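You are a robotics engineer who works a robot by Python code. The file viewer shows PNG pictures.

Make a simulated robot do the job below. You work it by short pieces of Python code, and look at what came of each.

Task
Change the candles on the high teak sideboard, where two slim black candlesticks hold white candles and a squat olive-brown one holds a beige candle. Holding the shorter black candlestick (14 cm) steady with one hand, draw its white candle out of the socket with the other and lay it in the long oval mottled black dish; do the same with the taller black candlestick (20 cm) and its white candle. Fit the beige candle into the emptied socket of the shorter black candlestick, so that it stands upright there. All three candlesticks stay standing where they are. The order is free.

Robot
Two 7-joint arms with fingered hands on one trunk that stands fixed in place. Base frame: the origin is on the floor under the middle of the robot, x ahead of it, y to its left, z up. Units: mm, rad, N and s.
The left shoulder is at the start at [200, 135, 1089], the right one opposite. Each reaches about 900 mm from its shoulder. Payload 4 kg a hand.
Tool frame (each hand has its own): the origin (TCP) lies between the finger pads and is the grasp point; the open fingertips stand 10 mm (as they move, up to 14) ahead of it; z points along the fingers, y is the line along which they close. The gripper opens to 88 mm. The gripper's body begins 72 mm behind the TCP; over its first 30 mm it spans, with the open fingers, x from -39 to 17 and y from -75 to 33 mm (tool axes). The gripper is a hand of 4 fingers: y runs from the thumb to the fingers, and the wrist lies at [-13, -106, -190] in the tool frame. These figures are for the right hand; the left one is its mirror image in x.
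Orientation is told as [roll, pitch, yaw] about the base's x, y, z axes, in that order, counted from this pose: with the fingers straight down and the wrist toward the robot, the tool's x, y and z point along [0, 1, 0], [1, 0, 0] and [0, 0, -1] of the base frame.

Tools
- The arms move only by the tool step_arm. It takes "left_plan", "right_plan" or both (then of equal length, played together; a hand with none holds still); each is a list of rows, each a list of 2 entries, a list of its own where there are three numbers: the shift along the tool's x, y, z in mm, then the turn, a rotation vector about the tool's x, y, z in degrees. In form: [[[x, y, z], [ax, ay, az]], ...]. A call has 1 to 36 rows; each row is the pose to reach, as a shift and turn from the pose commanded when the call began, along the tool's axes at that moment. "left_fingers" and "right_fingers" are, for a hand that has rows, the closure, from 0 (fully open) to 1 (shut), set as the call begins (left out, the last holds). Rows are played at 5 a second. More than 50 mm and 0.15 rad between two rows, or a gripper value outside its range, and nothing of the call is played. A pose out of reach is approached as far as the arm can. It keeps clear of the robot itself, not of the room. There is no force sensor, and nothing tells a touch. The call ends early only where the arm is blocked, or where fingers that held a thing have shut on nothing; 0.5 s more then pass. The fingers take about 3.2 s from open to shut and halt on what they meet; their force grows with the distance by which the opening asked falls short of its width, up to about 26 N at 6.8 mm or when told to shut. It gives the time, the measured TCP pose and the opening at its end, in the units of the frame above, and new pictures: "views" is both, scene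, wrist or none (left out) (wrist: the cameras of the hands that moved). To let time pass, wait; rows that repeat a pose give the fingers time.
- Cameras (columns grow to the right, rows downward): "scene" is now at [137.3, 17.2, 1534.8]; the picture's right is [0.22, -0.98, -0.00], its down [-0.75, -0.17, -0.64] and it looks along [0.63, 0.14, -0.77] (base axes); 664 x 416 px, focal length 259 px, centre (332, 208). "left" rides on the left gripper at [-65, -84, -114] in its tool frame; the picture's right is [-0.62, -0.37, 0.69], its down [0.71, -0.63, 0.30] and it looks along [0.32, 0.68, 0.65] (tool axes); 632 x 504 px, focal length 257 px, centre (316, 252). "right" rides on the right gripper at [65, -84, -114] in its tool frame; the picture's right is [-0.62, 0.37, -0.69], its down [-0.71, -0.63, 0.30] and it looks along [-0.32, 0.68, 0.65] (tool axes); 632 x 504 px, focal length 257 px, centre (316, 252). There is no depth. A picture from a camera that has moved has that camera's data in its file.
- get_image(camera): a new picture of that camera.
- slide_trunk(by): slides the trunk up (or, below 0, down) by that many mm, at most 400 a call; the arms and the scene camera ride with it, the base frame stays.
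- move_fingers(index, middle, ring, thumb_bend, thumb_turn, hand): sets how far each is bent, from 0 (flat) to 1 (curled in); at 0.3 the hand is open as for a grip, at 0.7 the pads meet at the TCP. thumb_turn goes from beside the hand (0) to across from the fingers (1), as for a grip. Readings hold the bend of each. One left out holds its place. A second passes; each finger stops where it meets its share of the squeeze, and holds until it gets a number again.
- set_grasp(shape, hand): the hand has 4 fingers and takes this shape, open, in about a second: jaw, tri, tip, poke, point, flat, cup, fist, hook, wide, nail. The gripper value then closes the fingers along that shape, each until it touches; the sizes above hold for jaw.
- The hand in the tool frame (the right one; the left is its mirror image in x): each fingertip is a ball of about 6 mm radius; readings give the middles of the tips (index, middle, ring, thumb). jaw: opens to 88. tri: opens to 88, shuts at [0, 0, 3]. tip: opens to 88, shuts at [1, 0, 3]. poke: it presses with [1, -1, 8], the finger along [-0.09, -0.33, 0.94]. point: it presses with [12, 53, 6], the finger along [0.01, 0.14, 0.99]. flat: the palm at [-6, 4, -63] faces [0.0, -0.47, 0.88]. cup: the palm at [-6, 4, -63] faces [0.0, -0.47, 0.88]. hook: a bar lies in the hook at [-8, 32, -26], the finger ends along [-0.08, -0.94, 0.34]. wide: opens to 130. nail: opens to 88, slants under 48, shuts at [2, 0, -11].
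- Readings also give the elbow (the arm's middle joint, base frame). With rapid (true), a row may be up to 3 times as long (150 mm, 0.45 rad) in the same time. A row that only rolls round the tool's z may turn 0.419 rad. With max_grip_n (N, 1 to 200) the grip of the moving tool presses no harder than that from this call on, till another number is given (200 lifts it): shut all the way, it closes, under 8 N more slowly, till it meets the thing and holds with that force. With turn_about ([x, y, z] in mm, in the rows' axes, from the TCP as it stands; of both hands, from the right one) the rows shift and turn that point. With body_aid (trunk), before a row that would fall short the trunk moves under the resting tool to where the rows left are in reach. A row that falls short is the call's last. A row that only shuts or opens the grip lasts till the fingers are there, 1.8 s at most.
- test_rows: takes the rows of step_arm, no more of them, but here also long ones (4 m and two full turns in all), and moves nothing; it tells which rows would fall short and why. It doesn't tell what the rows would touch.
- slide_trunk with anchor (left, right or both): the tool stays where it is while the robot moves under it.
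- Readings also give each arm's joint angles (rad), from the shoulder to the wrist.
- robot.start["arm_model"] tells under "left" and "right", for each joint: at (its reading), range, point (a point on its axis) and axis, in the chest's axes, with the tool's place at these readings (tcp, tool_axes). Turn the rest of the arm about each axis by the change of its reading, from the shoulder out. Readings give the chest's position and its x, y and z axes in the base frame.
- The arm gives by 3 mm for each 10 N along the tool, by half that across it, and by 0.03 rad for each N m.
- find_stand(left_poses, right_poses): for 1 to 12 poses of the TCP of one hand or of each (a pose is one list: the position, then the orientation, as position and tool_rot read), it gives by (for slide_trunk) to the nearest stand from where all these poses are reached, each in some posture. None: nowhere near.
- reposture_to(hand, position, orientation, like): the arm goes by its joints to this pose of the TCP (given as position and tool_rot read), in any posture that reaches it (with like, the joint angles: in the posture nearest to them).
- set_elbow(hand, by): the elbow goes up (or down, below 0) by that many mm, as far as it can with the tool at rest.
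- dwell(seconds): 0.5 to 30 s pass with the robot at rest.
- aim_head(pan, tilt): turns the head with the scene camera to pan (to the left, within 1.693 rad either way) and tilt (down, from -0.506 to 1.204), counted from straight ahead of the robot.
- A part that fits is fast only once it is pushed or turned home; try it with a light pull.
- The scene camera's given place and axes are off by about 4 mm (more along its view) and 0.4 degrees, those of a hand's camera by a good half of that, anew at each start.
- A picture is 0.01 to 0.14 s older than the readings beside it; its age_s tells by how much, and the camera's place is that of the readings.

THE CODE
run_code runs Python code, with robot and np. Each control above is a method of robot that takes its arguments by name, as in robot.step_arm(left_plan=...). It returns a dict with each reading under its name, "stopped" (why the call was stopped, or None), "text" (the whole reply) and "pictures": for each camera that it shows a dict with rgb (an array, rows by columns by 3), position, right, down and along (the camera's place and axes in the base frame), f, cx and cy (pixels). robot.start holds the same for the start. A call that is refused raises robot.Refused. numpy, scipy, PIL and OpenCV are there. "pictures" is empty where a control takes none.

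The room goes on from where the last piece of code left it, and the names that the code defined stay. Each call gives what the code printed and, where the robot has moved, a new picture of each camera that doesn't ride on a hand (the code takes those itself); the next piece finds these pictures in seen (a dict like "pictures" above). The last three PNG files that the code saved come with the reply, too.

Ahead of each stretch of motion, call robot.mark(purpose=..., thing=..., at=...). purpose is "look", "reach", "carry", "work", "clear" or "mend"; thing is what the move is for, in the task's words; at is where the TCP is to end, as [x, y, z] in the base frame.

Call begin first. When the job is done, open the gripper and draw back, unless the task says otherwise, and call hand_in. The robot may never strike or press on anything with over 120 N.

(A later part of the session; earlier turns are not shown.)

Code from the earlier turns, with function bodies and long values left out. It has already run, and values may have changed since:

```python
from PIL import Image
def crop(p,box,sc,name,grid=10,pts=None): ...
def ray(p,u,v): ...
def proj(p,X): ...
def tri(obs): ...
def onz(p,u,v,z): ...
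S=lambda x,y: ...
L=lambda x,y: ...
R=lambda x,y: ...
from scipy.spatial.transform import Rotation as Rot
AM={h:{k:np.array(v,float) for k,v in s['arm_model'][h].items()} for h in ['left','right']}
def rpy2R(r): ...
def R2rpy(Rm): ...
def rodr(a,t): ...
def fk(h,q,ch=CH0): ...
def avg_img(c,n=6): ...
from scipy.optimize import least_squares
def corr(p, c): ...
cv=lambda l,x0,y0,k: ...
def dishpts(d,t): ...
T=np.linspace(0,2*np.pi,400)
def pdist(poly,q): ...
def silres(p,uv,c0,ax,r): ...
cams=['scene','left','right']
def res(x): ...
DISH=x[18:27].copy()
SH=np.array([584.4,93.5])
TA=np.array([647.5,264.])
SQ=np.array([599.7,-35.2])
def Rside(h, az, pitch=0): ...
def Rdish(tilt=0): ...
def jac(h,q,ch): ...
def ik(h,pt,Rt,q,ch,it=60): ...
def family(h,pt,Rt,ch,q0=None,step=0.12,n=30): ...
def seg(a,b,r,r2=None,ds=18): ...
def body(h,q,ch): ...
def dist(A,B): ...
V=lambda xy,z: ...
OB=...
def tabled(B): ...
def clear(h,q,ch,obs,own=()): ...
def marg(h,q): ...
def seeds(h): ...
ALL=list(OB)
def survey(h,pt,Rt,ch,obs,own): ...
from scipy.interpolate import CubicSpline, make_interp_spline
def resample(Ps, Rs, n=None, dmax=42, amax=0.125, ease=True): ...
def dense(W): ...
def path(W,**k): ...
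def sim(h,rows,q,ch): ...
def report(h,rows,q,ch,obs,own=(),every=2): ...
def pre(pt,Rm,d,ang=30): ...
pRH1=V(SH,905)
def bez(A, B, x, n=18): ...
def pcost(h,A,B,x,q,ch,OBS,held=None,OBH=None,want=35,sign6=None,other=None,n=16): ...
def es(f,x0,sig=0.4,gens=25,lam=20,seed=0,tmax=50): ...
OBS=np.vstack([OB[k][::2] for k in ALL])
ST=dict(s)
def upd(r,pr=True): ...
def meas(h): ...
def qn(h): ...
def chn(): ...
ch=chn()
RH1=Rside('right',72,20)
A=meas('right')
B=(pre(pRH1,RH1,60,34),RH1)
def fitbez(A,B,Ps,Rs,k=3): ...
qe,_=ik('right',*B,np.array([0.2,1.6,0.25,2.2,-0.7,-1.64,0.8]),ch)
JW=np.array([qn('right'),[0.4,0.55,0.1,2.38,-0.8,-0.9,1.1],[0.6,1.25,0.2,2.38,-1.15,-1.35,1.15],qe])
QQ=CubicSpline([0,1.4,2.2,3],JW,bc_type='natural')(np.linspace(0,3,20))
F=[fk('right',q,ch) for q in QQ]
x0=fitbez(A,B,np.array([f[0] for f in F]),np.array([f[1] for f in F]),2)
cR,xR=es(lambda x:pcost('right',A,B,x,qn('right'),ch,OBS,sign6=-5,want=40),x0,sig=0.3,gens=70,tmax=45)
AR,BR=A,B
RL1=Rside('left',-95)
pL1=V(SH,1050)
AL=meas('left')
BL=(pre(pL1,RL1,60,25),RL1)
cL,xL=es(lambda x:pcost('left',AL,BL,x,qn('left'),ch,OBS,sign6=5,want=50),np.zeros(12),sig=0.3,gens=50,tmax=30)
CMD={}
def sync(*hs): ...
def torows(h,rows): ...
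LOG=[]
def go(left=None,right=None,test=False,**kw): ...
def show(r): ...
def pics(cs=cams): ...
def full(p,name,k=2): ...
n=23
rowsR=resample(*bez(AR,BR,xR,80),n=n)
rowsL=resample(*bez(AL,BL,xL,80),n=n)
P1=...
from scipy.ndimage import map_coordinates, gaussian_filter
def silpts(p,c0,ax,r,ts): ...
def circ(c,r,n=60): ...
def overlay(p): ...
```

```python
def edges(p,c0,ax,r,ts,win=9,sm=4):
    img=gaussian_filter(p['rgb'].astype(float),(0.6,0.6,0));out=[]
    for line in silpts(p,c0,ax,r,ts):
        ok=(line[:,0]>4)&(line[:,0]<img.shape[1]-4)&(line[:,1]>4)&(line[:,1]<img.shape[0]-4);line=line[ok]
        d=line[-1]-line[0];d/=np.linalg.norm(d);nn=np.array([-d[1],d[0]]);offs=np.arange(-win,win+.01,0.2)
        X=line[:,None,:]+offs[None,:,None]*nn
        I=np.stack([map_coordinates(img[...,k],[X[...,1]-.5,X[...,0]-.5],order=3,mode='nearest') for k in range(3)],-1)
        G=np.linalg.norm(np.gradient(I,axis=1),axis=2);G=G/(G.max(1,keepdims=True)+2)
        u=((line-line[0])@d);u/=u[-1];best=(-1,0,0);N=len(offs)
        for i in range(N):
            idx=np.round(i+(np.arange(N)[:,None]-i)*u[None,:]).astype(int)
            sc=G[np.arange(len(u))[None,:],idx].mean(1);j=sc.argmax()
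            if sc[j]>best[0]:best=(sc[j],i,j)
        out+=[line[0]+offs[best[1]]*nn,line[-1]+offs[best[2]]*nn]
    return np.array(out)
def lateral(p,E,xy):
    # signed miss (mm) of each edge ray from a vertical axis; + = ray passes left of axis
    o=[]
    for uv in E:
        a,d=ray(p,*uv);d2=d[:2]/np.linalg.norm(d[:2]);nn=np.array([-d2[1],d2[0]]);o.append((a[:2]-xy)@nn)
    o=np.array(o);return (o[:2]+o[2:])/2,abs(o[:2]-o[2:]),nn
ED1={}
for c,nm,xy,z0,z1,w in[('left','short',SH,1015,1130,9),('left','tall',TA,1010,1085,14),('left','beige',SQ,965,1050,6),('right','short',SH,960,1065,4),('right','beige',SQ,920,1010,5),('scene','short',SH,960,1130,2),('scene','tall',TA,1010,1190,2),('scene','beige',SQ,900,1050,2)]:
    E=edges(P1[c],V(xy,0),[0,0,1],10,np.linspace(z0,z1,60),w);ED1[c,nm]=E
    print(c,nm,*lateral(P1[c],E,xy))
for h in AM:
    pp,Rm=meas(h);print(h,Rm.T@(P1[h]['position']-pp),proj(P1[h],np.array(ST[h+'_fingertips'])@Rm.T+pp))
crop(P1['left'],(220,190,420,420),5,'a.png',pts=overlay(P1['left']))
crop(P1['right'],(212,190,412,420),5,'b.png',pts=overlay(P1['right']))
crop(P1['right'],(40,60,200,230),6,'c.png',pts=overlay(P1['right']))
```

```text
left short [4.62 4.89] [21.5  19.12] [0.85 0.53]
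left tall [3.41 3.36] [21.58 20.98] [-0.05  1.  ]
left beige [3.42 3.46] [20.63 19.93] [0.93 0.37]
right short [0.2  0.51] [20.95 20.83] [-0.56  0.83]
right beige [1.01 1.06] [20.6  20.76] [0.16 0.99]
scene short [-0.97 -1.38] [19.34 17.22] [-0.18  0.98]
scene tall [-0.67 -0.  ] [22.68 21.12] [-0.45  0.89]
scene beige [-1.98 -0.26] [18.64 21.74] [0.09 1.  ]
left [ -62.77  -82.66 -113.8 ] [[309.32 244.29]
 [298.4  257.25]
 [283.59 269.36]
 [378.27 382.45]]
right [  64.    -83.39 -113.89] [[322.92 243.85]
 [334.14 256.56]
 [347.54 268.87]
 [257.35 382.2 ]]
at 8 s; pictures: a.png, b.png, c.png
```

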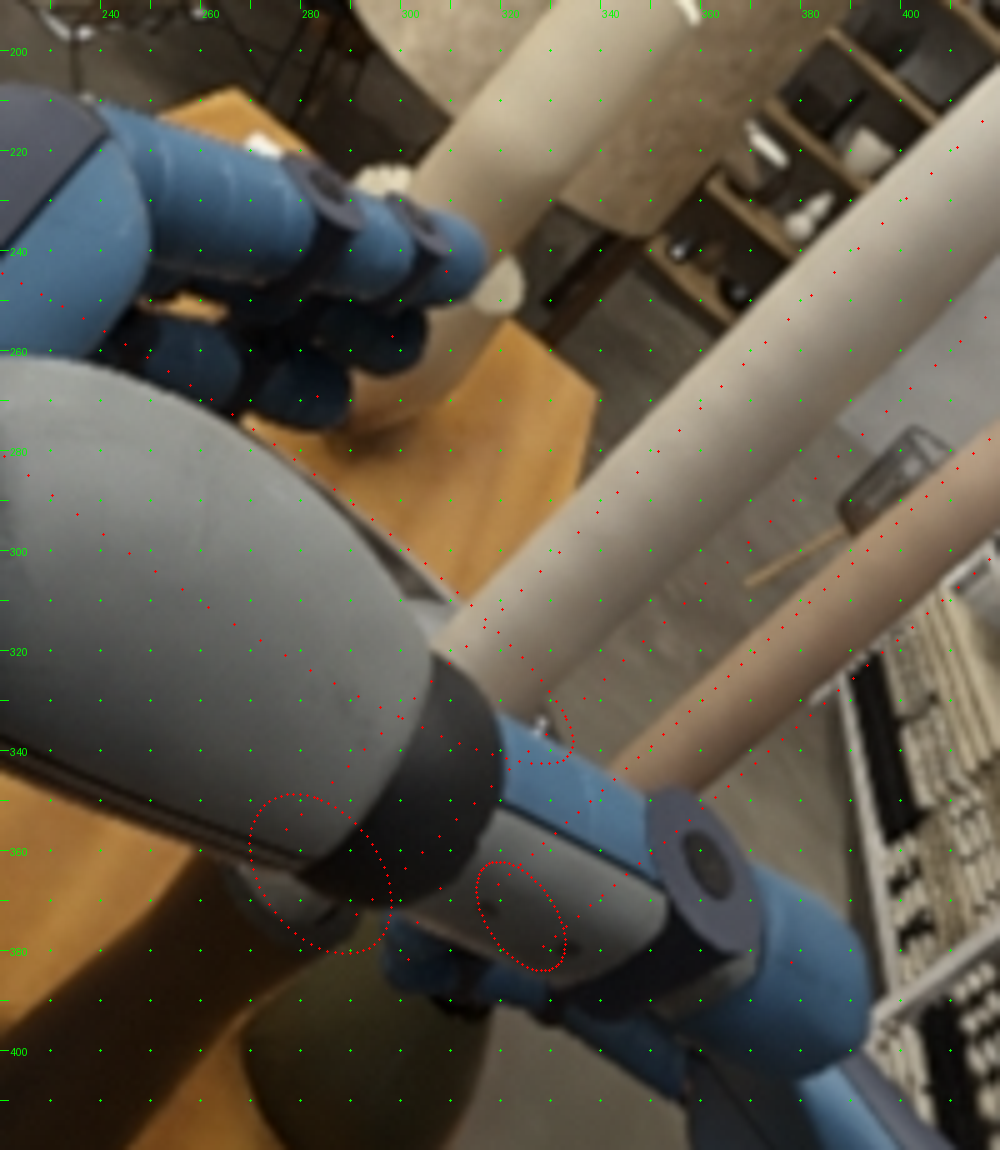

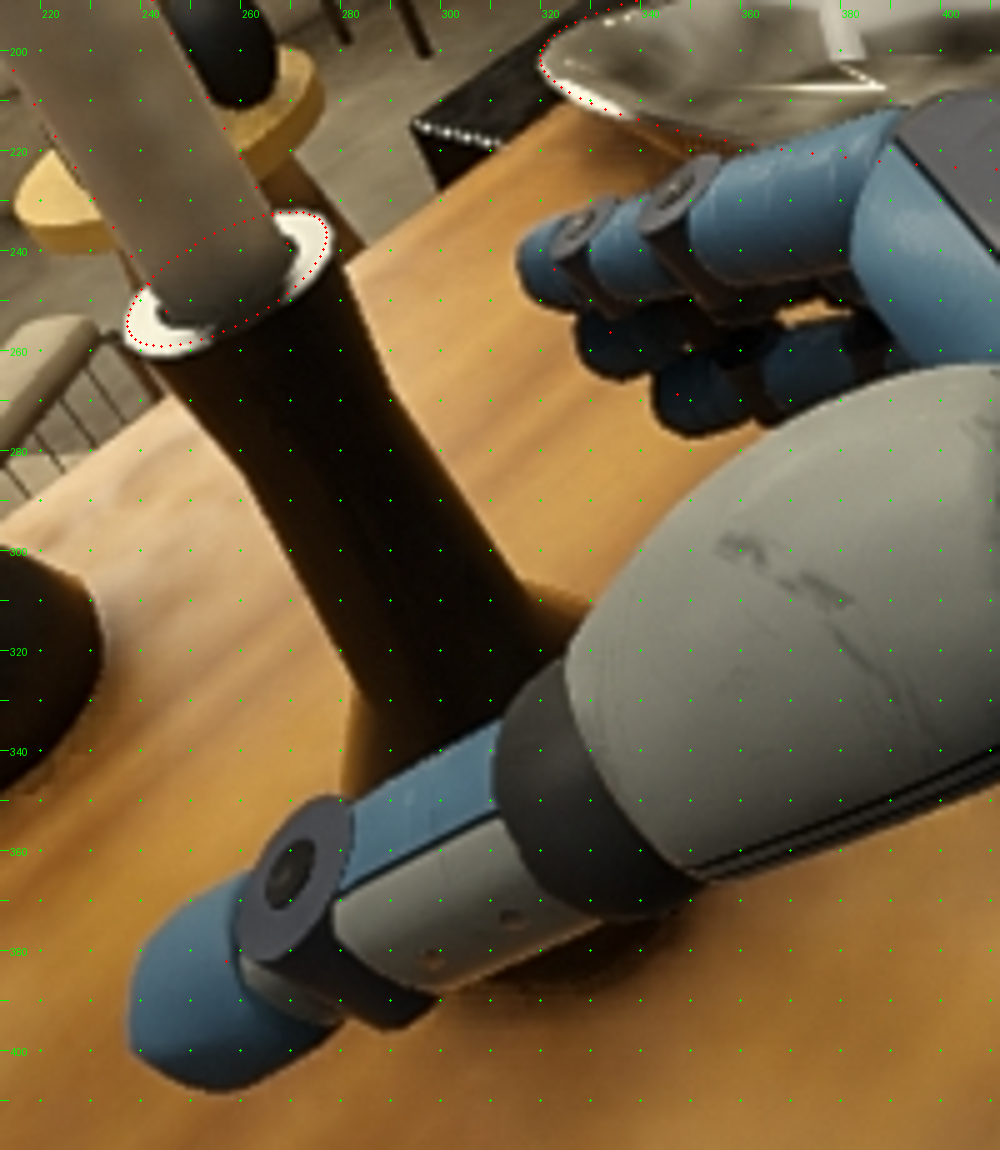

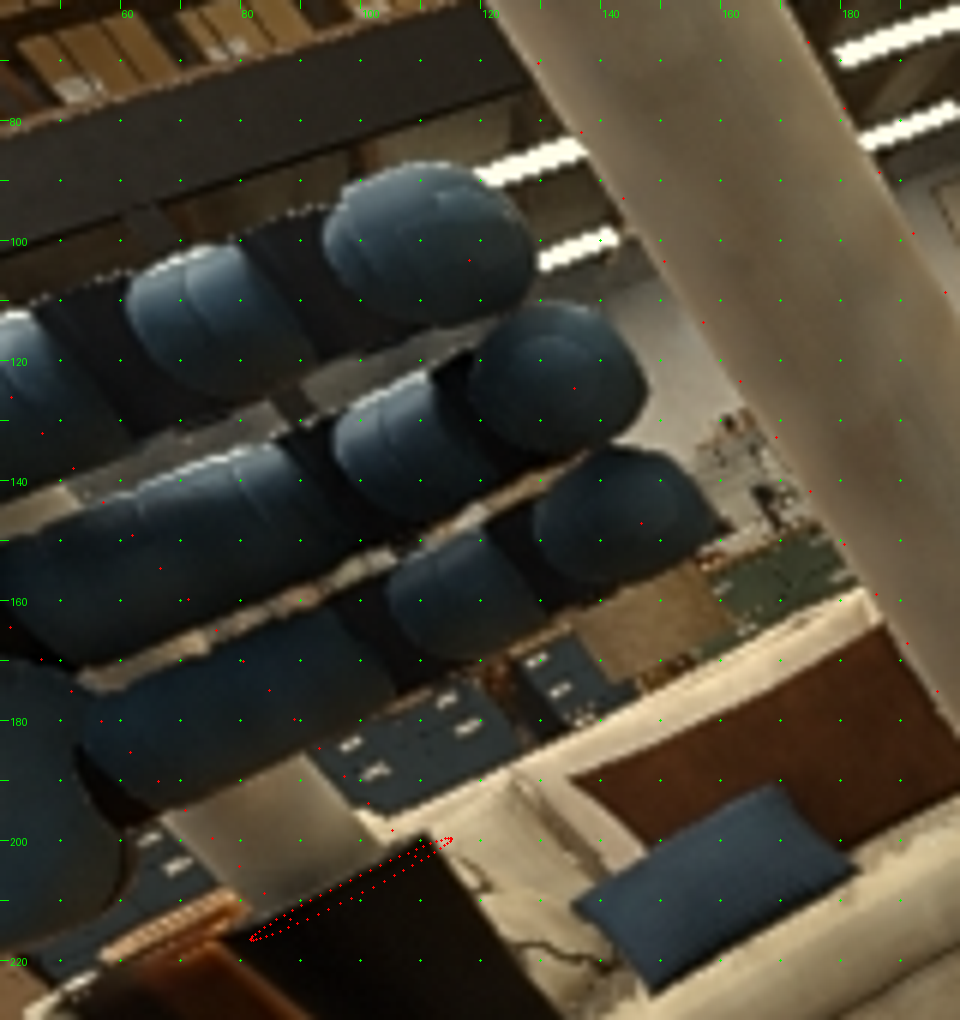

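```python
SH=np.array([587.5,96.3]);TA=np.array([647.,267.]);SQ=np.array([602.8,-34.5]);ZT=800.
def mkOB():
    OB.update({'shS':np.vstack([seg(V(SH,850),V(SH,928),19,17,8),seg(V(SH,815),V(SH,816),39)]),'shC':seg(V(SH,945),V(SH,1168),10.5,ds=6),
'taS':np.vstack([seg(V(TA,850),V(TA,987),19,17,8),seg(V(TA,815),V(TA,816),39)]),'taC':seg(V(TA,1000),V(TA,1228),10.5,ds=6),
'sqS':np.vstack([seg(V(SQ,860),V(SQ,870),18),seg(V(SQ,822),V(SQ,823),39)]),'sqC':seg(V(SQ,880),V(SQ,1103),10.5,ds=6)})
mkOB()
def hz(Rm): z=Rm[:,2].copy();z[2]=0;return z/np.linalg.norm(z)
sync()
pRH1=V(SH,908)+3*hz(RH1);pL1=V(SH,1048)+2*hz(RL1)
rowsR=path([CMD['right'],(pre(pRH1,RH1,25,20),RH1),(pRH1,RH1)],n=6)
rowsL=path([CMD['left'],(pre(pL1,RL1,25,12),RL1),(pL1,RL1)],n=6)
report('right',rowsR,qn('right'),chn(),ALL,every=1)
robot.mark(purpose='reach',thing='shorter black candlestick and its white candle',at=pRH1.tolist())
r=go(rowsL,rowsR,left_fingers=0.3)
P2=pics();ST2=dict(ST)
crop(P2['left'],(160,100,560,450),3,'a.png',grid=20,pts=overlay(P2['left']))
crop(P2['right'],(72,100,472,450),3,'b.png',grid=20,pts=overlay(P2['right']))
def nomcam(h,p):
    # picture p with its place taken from the tool reading and the nominal mount
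    pp,Rm=meas(h);q=dict(p);q['position']=pp+Rm@np.array([65. if h=='right' else -65.,-84,-114]);return q
for c,z0,z1 in[('left',1075,1135),('right',960,1010)]:
    E=edges(P2[c],V(SH,0),[0,0,1],10.5,np.linspace(z0,z1,60),9)
    print(c,*lateral(P2[c],E,SH),'nominal',lateral(nomcam(c,P2[c]),E,SH)[0])
    pp,Rm=meas(c);print(Rm.T@(P2[c]['position']-pp),Rm.T@P2[c]['along']*100)
```

```text
0 [544.  62. 924.] [ 0.59  1.72  0.54  2.35 -0.72 -1.41  0.28] m0.21  (22, 'sqC') el [ 504. -315. 1160.] wr [387. -79. 977.]
1 [555.  68. 921.] [ 0.58  1.72  0.57  2.32 -0.69 -1.38  0.29] m0.24  (18, 'sqC') el [ 508. -310. 1162.] wr [398. -73. 974.]
2 [569.  77. 918.] [ 0.55  1.72  0.6   2.28 -0.67 -1.35  0.3 ] m0.29  (16, 'sqC') el [ 512. -303. 1162.] wr [411. -64. 971.]
3 [580.  87. 913.] [ 0.53  1.73  0.62  2.24 -0.64 -1.33  0.31] m0.33  (22, 'shS') el [ 516. -294. 1159.] wr [423. -54. 966.]
4 [586.  95. 910.] [ 0.51  1.74  0.64  2.21 -0.62 -1.32  0.31] m0.32  (22, 'shS') el [ 518. -287. 1156.] wr [429. -46. 963.]
5 [588.  99. 908.] [ 0.5   1.75  0.65  2.19 -0.62 -1.32  0.31] m0.31  (19, 'shS') el [ 520. -283. 1155.] wr [431. -42. 961.]
t 10.1 stopped None chest [202.6, -0.4, 1245.5]
  >> left joints allow a turn about the tool's z of: [2.793, -4.014]
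  >> right joints allow a turn about the tool's z of: [1.92, -4.363]
left [ 587.2   94.1 1048.5] err [-0.13 -0.21  0.5 ] rot [ 0.03 -0.23  0.07] gap 63.1 bend [0.42, 0.42, 0.42, 0.41, 0.99] 
   q [ 0.44  1.15 -0.05  2.13  1.67  1.63 -1.72] el [511.4, 280.3, 1357.3] 
   tips [[-4.4, 35.3, 4.0], [9.2, 37.5, 3.6], [22.4, 37.3, -0.1], [-0.3, -36.6, 3.2]]
right [587.2  99.3 906.1] err [-1.23  0.15 -1.9 ] rot [-0.13 -0.08  0.18] gap 87.8 bend [0.3, 0.3, 0.3, 0.3, 0.97] 
   q [ 0.5   1.75  0.65  2.19 -0.62 -1.32  0.31] el [519.3, -282.7, 1155.0] 
   tips [[5.0, 48.9, 2.3], [-8.7, 50.0, 2.9], [-22.7, 49.9, 0.5], [-0.5, -50.2, 0.7]]
left [ 0.43 -0.59] [22.33 20.03] [0.81 0.58] nominal [-0.22 -1.24]
[ -64.94  -83.47 -114.38] [32.48 68.35 65.38]
right [0.15 0.25] [21.09 21.21] [-0.52  0.85] nominal [0.58 0.7 ]
[  65.6   -82.26 -113.08] [-32.5   68.26  65.45]
at 10 s; pictures: scene, a.png, b.png
```

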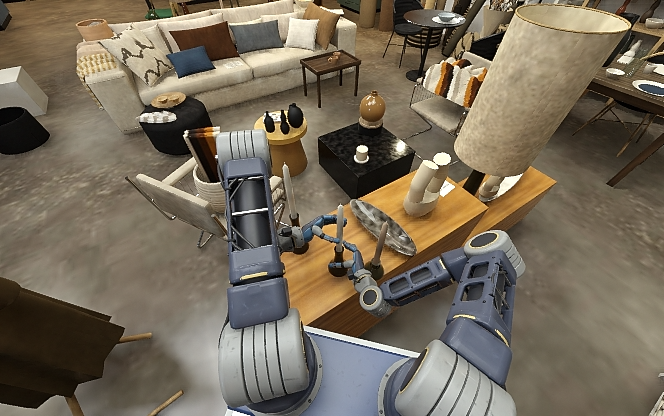

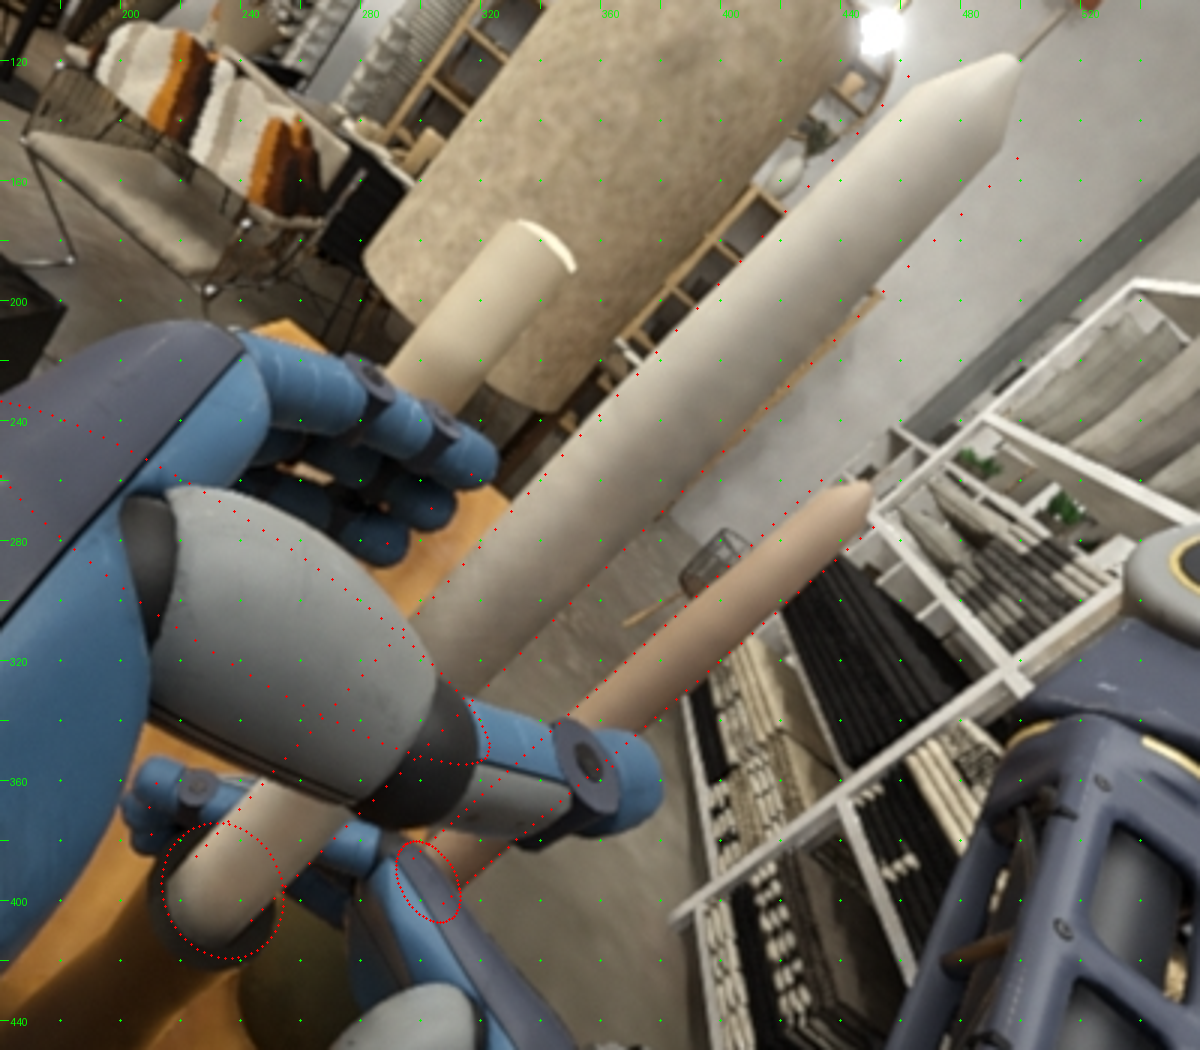

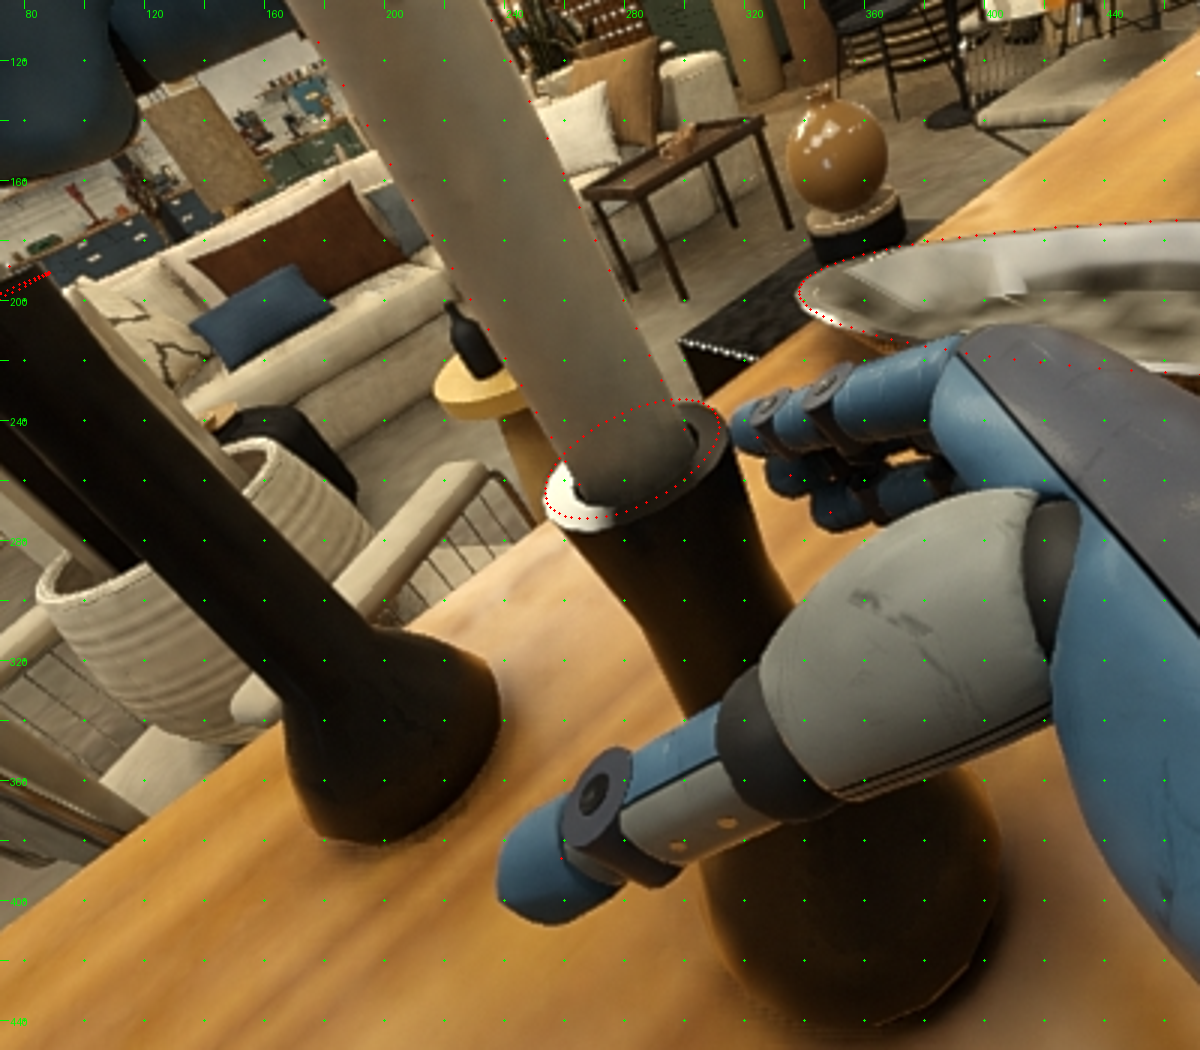

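```python
robot.mark(purpose='work',thing='shorter black candlestick (hold steady)',at=pRH1.tolist())
r=go(right=[CMD['right']]*2,right_fingers=1,max_grip_n=20)
P3=pics()
crop(P3['left'],(160,100,560,500),3,'a.png',grid=20,pts=overlay(P3['left']))
crop(P3['right'],(72,100,472,450),3,'b.png',grid=20,pts=overlay(P3['right']))
```

```text
t 13.3 stopped None chest [202.7, -0.4, 1245.5]
  >> right joints allow a turn about the tool's z of: [1.92, -4.363]
left [ 587.3   94.4 1048.6] err [-0.03  0.09  0.6 ] rot [ 0.03 -0.23  0.07] gap 63.2 bend [0.42, 0.42, 0.42, 0.41, 0.99] 
   q [ 0.44  1.15 -0.05  2.13  1.67  1.64 -1.72] el [511.4, 280.3, 1357.3] 
   tips [[-4.4, 35.3, 4.0], [9.2, 37.5, 3.6], [22.4, 37.3, -0.1], [-0.3, -36.6, 3.2]]
right [587.   99.3 906.4] err [-1.43  0.15 -1.6 ] rot [-0.13 -0.08  0.18] gap 21.9 bend [0.61, 0.6, 0.6, 0.59, 1.0] 
   q [ 0.5   1.74  0.65  2.2  -0.62 -1.32  0.31] el [517.9, -286.4, 1156.0] 
   tips [[5.9, 17.0, 3.3], [-10.5, 17.3, 3.1], [-22.5, 18.8, -0.4], [-0.3, -18.9, 2.3]]
at 13 s; pictures: scene, a.png, b.png
```

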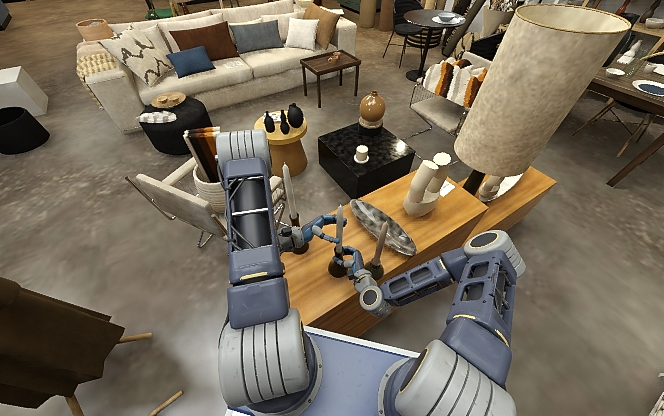

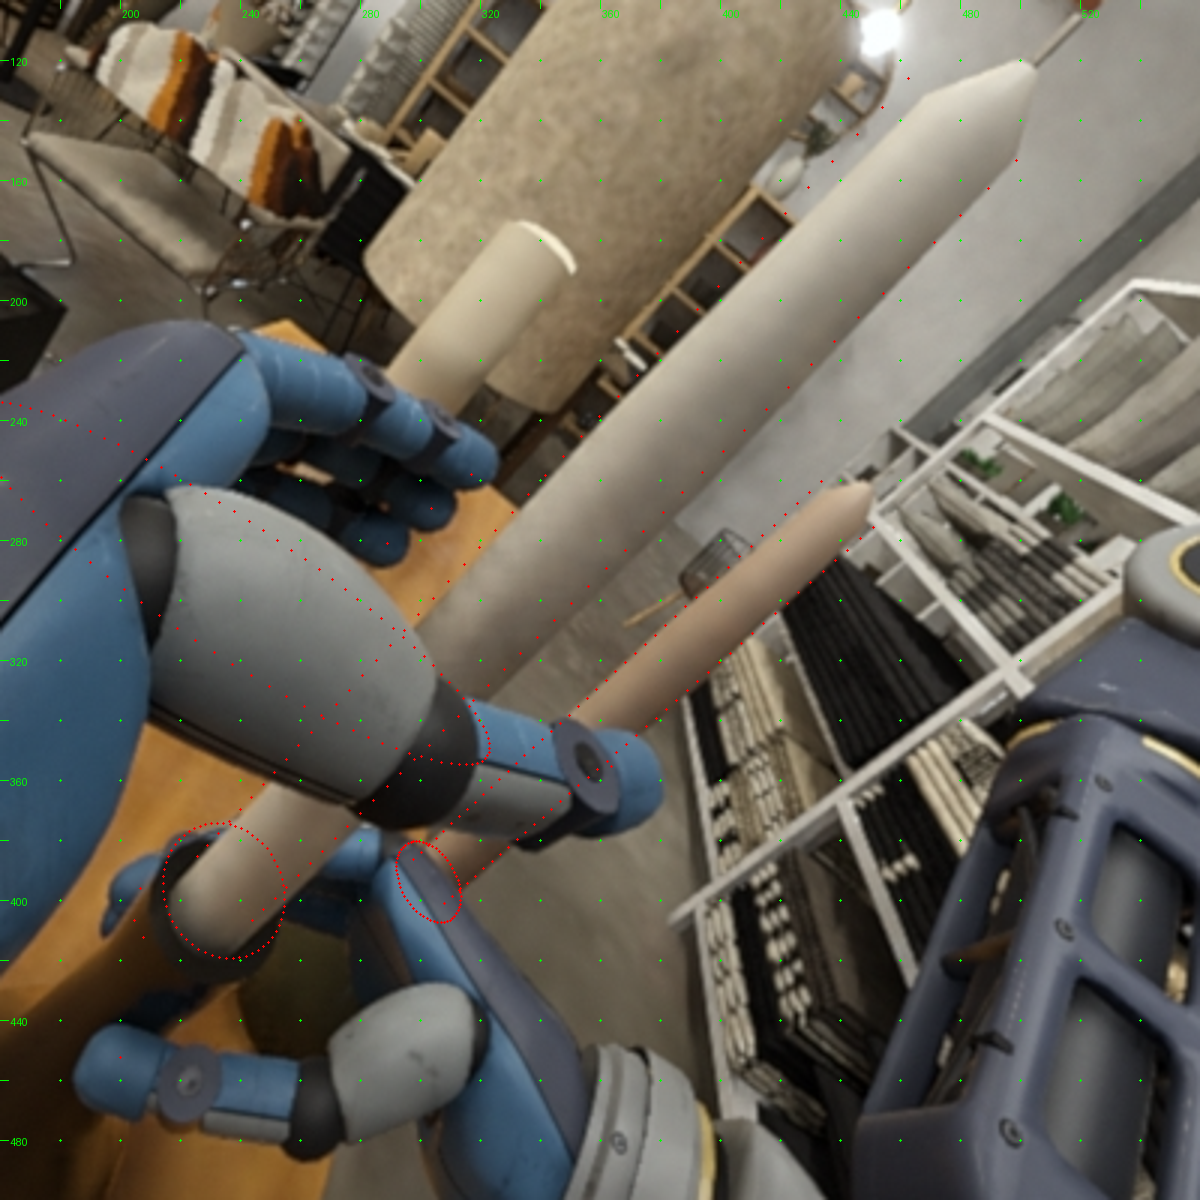

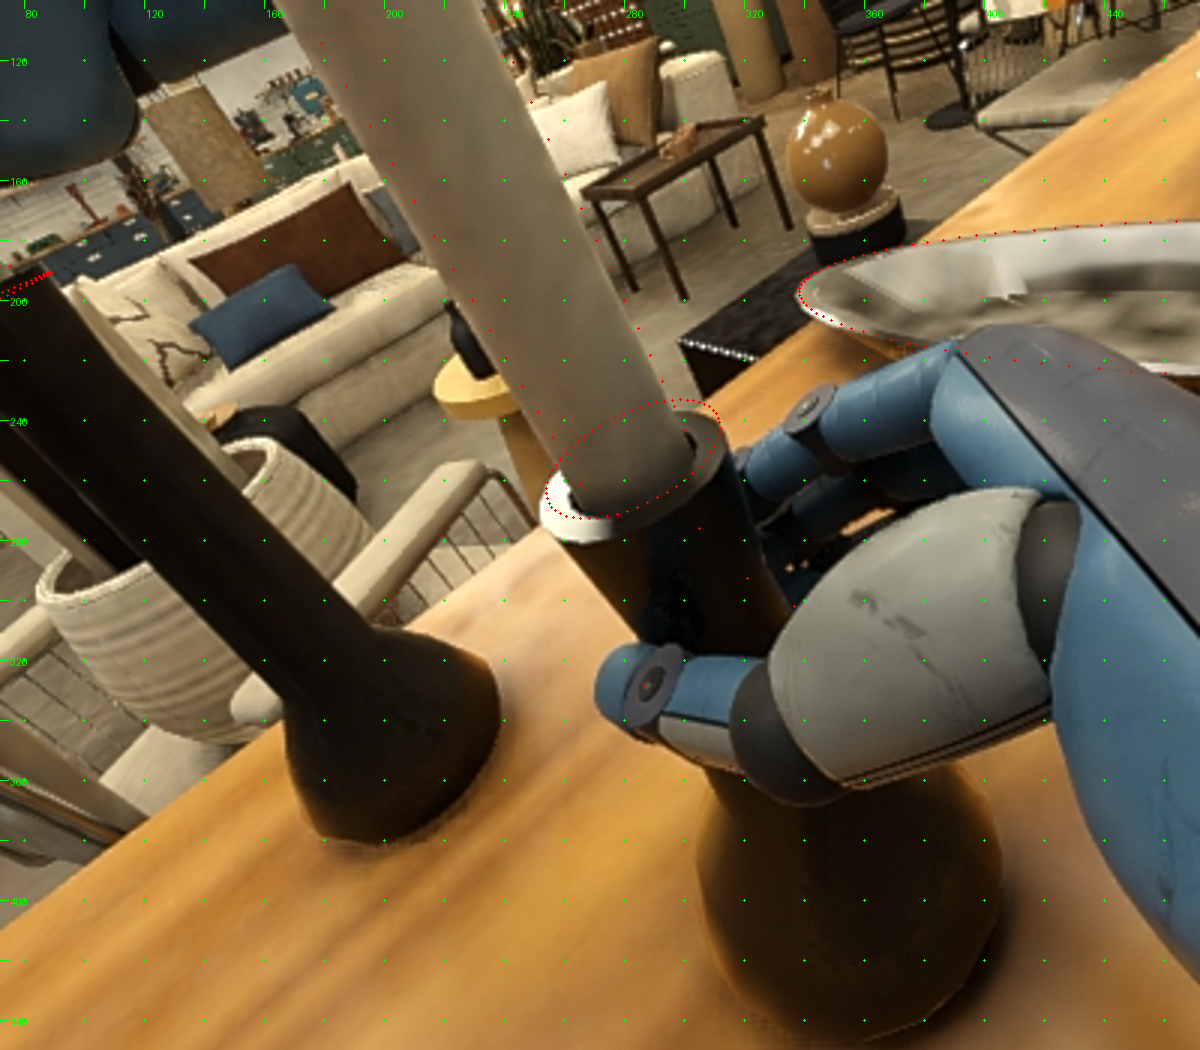

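```python
def locate(P,xy,spec,win=9):
    N=[];b=[]
    for c,z0,z1 in spec:
        E=edges(P[c],V(xy,0),[0,0,1],10.5,np.linspace(z0,z1,60),win if c!='scene' else 3)
        m,w,nn=lateral(P[c],E,xy);print(c,m,w,nn);N.append(nn);b.append(m.mean())
    return xy+np.linalg.lstsq(np.array(N),np.array(b),rcond=None)[0]
SH0=SH.copy()
shn=locate(P3,SH,[('left',1072,1110),('right',965,1015)]);print(shn)
if np.linalg.norm(shn-SH)<5:
    SH=shn;pL1=V(SH,1048)+2*hz(RL1)
    robot.mark(purpose='reach',thing='white candle of the shorter black candlestick',at=pL1.tolist())
    r=go(left=[(pL1,RL1)]*2,left_fingers=1,max_grip_n=20)
    P4=pics()
    crop(P4['left'],(160,100,560,500),3,'a.png',grid=20,pts=overlay(P4['left']))
    crop(P4['right'],(0,0,472,450),3,'b.png',grid=20,pts=overlay(P4['right']))
```

```text
left [-1.6  -1.52] [21.69 20.32] [0.82 0.58]
right [1.42 1.6 ] [21.59 21.43] [-0.53  0.85]
[585.3  96.7]
t 14.2 stopped None chest [202.6, -0.4, 1245.5]
  >> left joints allow a turn about the tool's z of: [2.793, -4.014]
left [ 586.1   95.1 1047.3] err [ 0.97  0.39 -0.7 ] rot [ 0.03 -0.23  0.07] gap 48.6 bend [0.49, 0.5, 0.51, 0.45, 0.99] 
   q [ 0.44  1.16 -0.05  2.13  1.66  1.64 -1.72] el [509.4, 283.0, 1356.0] 
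   tips [[-5.0, 29.1, 3.9], [8.8, 27.1, 3.3], [22.8, 27.8, -0.2], [0.2, -32.3, 3.4]]
right [587.   99.2 906.4] err [-1.43  0.05 -1.6 ] rot [-0.13 -0.08  0.18] gap 22.1 bend [0.61, 0.6, 0.6, 0.59, 1.0] 
   q [ 0.5   1.74  0.65  2.2  -0.62 -1.32  0.31] el [519.8, -283.9, 1155.7] 
   tips [[5.9, 17.0, 3.3], [-9.2, 16.9, 2.6], [-22.5, 18.8, -0.4], [-0.3, -18.9, 2.3]]
at 15 s; pictures: scene, a.png, b.png
```

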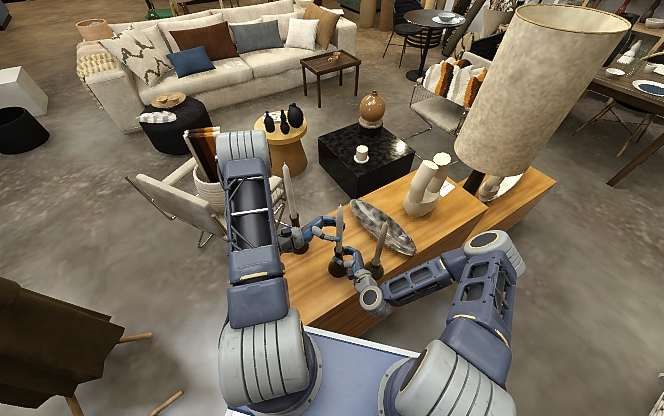

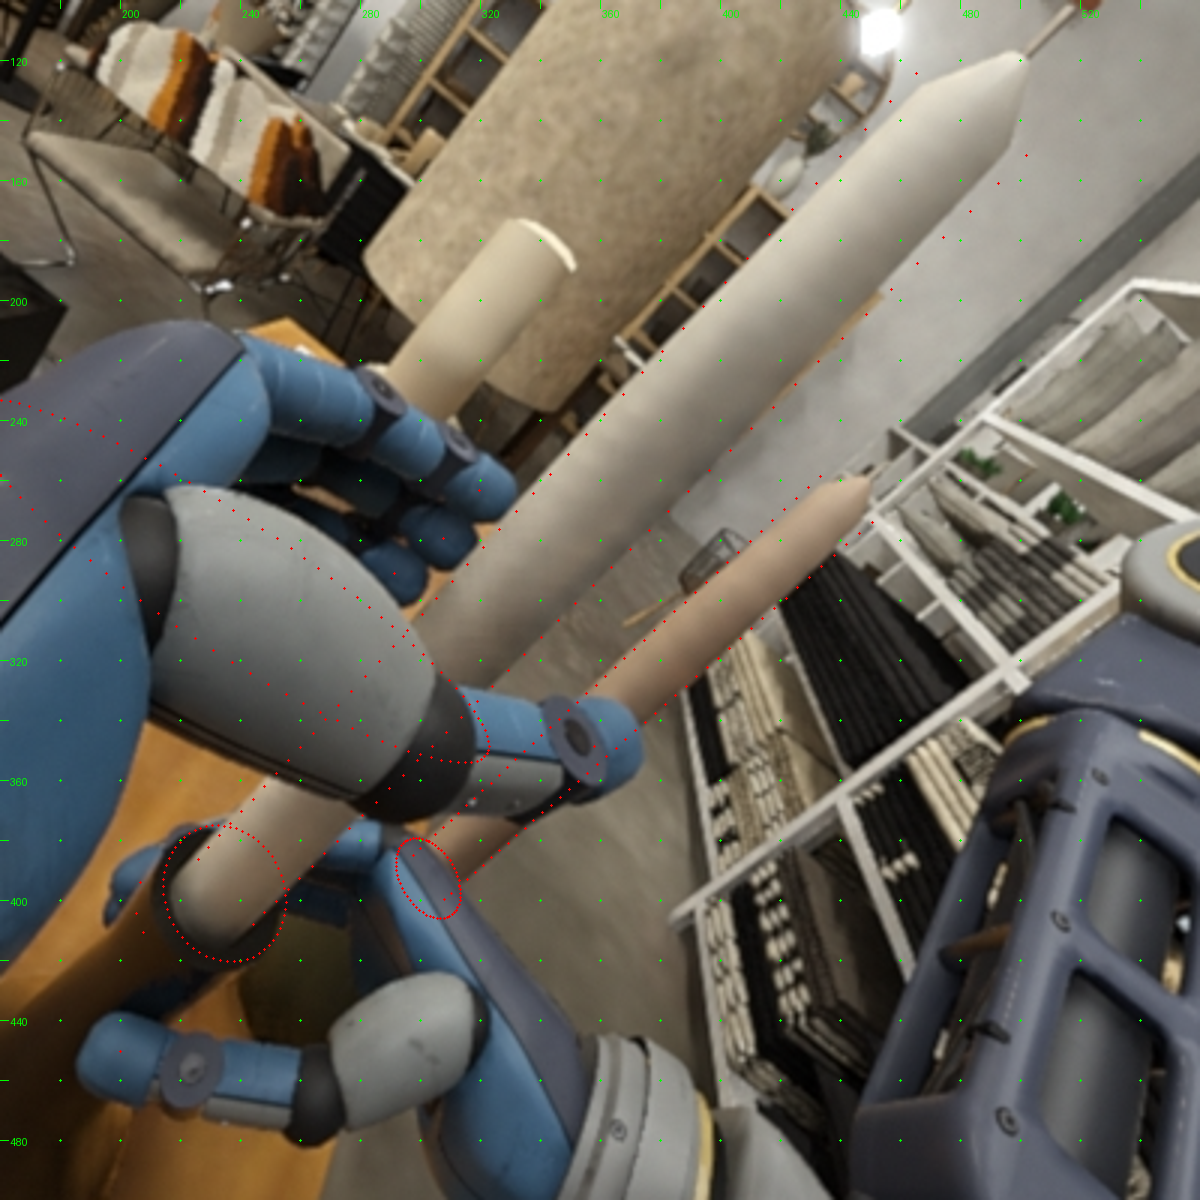

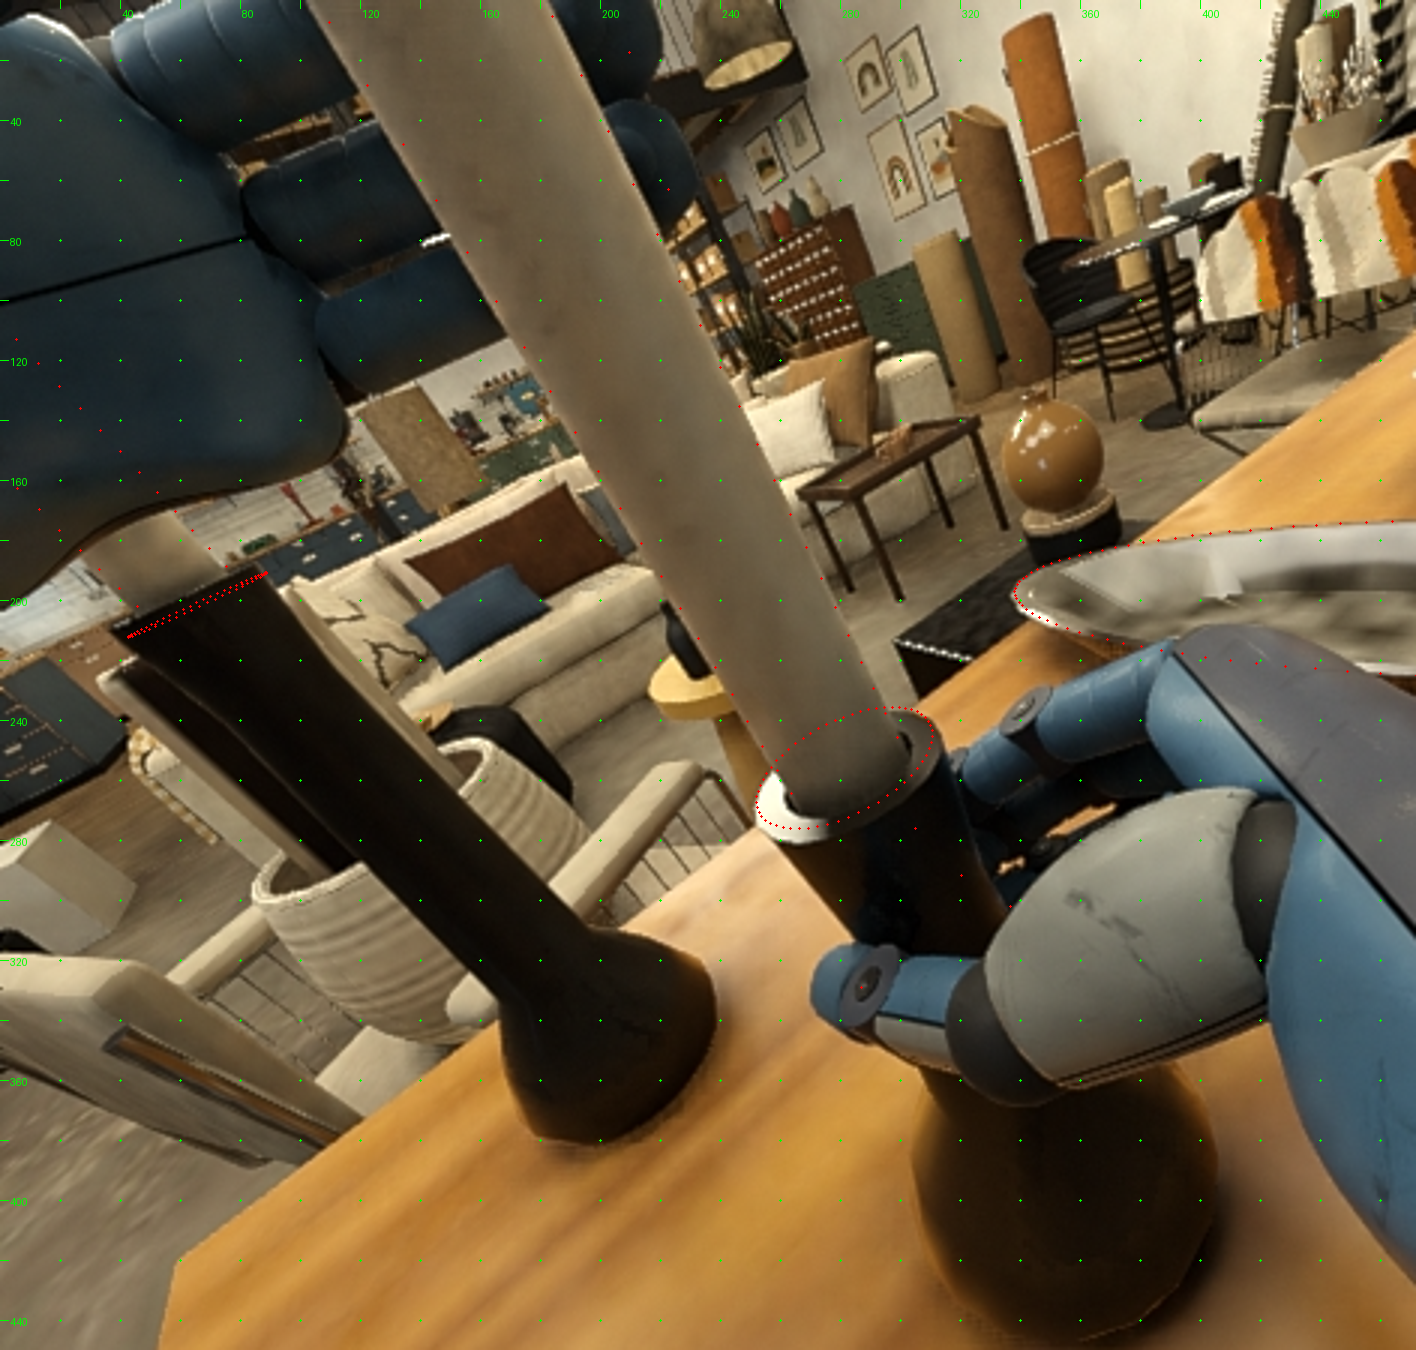

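```python
r=go(left=[CMD['left']],left_fingers=1)
P4=pics()
crop(P4['left'],(160,100,560,500),3,'a.png',grid=20,pts=overlay(P4['left']))
crop(P4['right'],(0,0,472,450),2,'b.png',grid=20,pts=overlay(P4['right']))
print(locate(P4,SH,[('left',1078,1110),('right',965,1005)]))
```

```text
t 15.9 stopped None chest [202.6, -0.4, 1245.5]
  >> left joints allow a turn about the tool's z of: [2.793, -4.014]
left [ 586.1   95.  1047.4] err [ 0.97  0.29 -0.6 ] rot [ 0.01 -0.4   0.13] gap 8.7 bend [0.71, 0.71, 0.7, 0.65, 1.0] 
   q [ 0.44  1.16 -0.05  2.13  1.66  1.64 -1.72] el [509.4, 283.0, 1356.0] 
   tips [[-5.5, 2.4, 2.7], [9.4, 3.4, 1.1], [23.1, 7.1, -0.9], [-0.9, -2.6, -0.9]]
right [587.1  99.3 906.4] err [-1.33  0.15 -1.6 ] rot [-0.13 -0.08  0.18] gap 22.1 bend [0.61, 0.6, 0.6, 0.59, 1.0] 
   q [ 0.5   1.74  0.65  2.2  -0.62 -1.32  0.31] el [519.8, -283.9, 1155.7] 
   tips [[5.9, 17.0, 3.3], [-9.2, 16.9, 2.6], [-22.5, 18.8, -0.4], [-0.3, -18.9, 2.3]]
left [-1.78 -0.86] [14.69 14.78] [0.83 0.56]
right [0.83 0.57] [27.26 26.22] [-0.55  0.83]
[583.81  96.55]
at 16 s; pictures: scene, a.png, b.png
```

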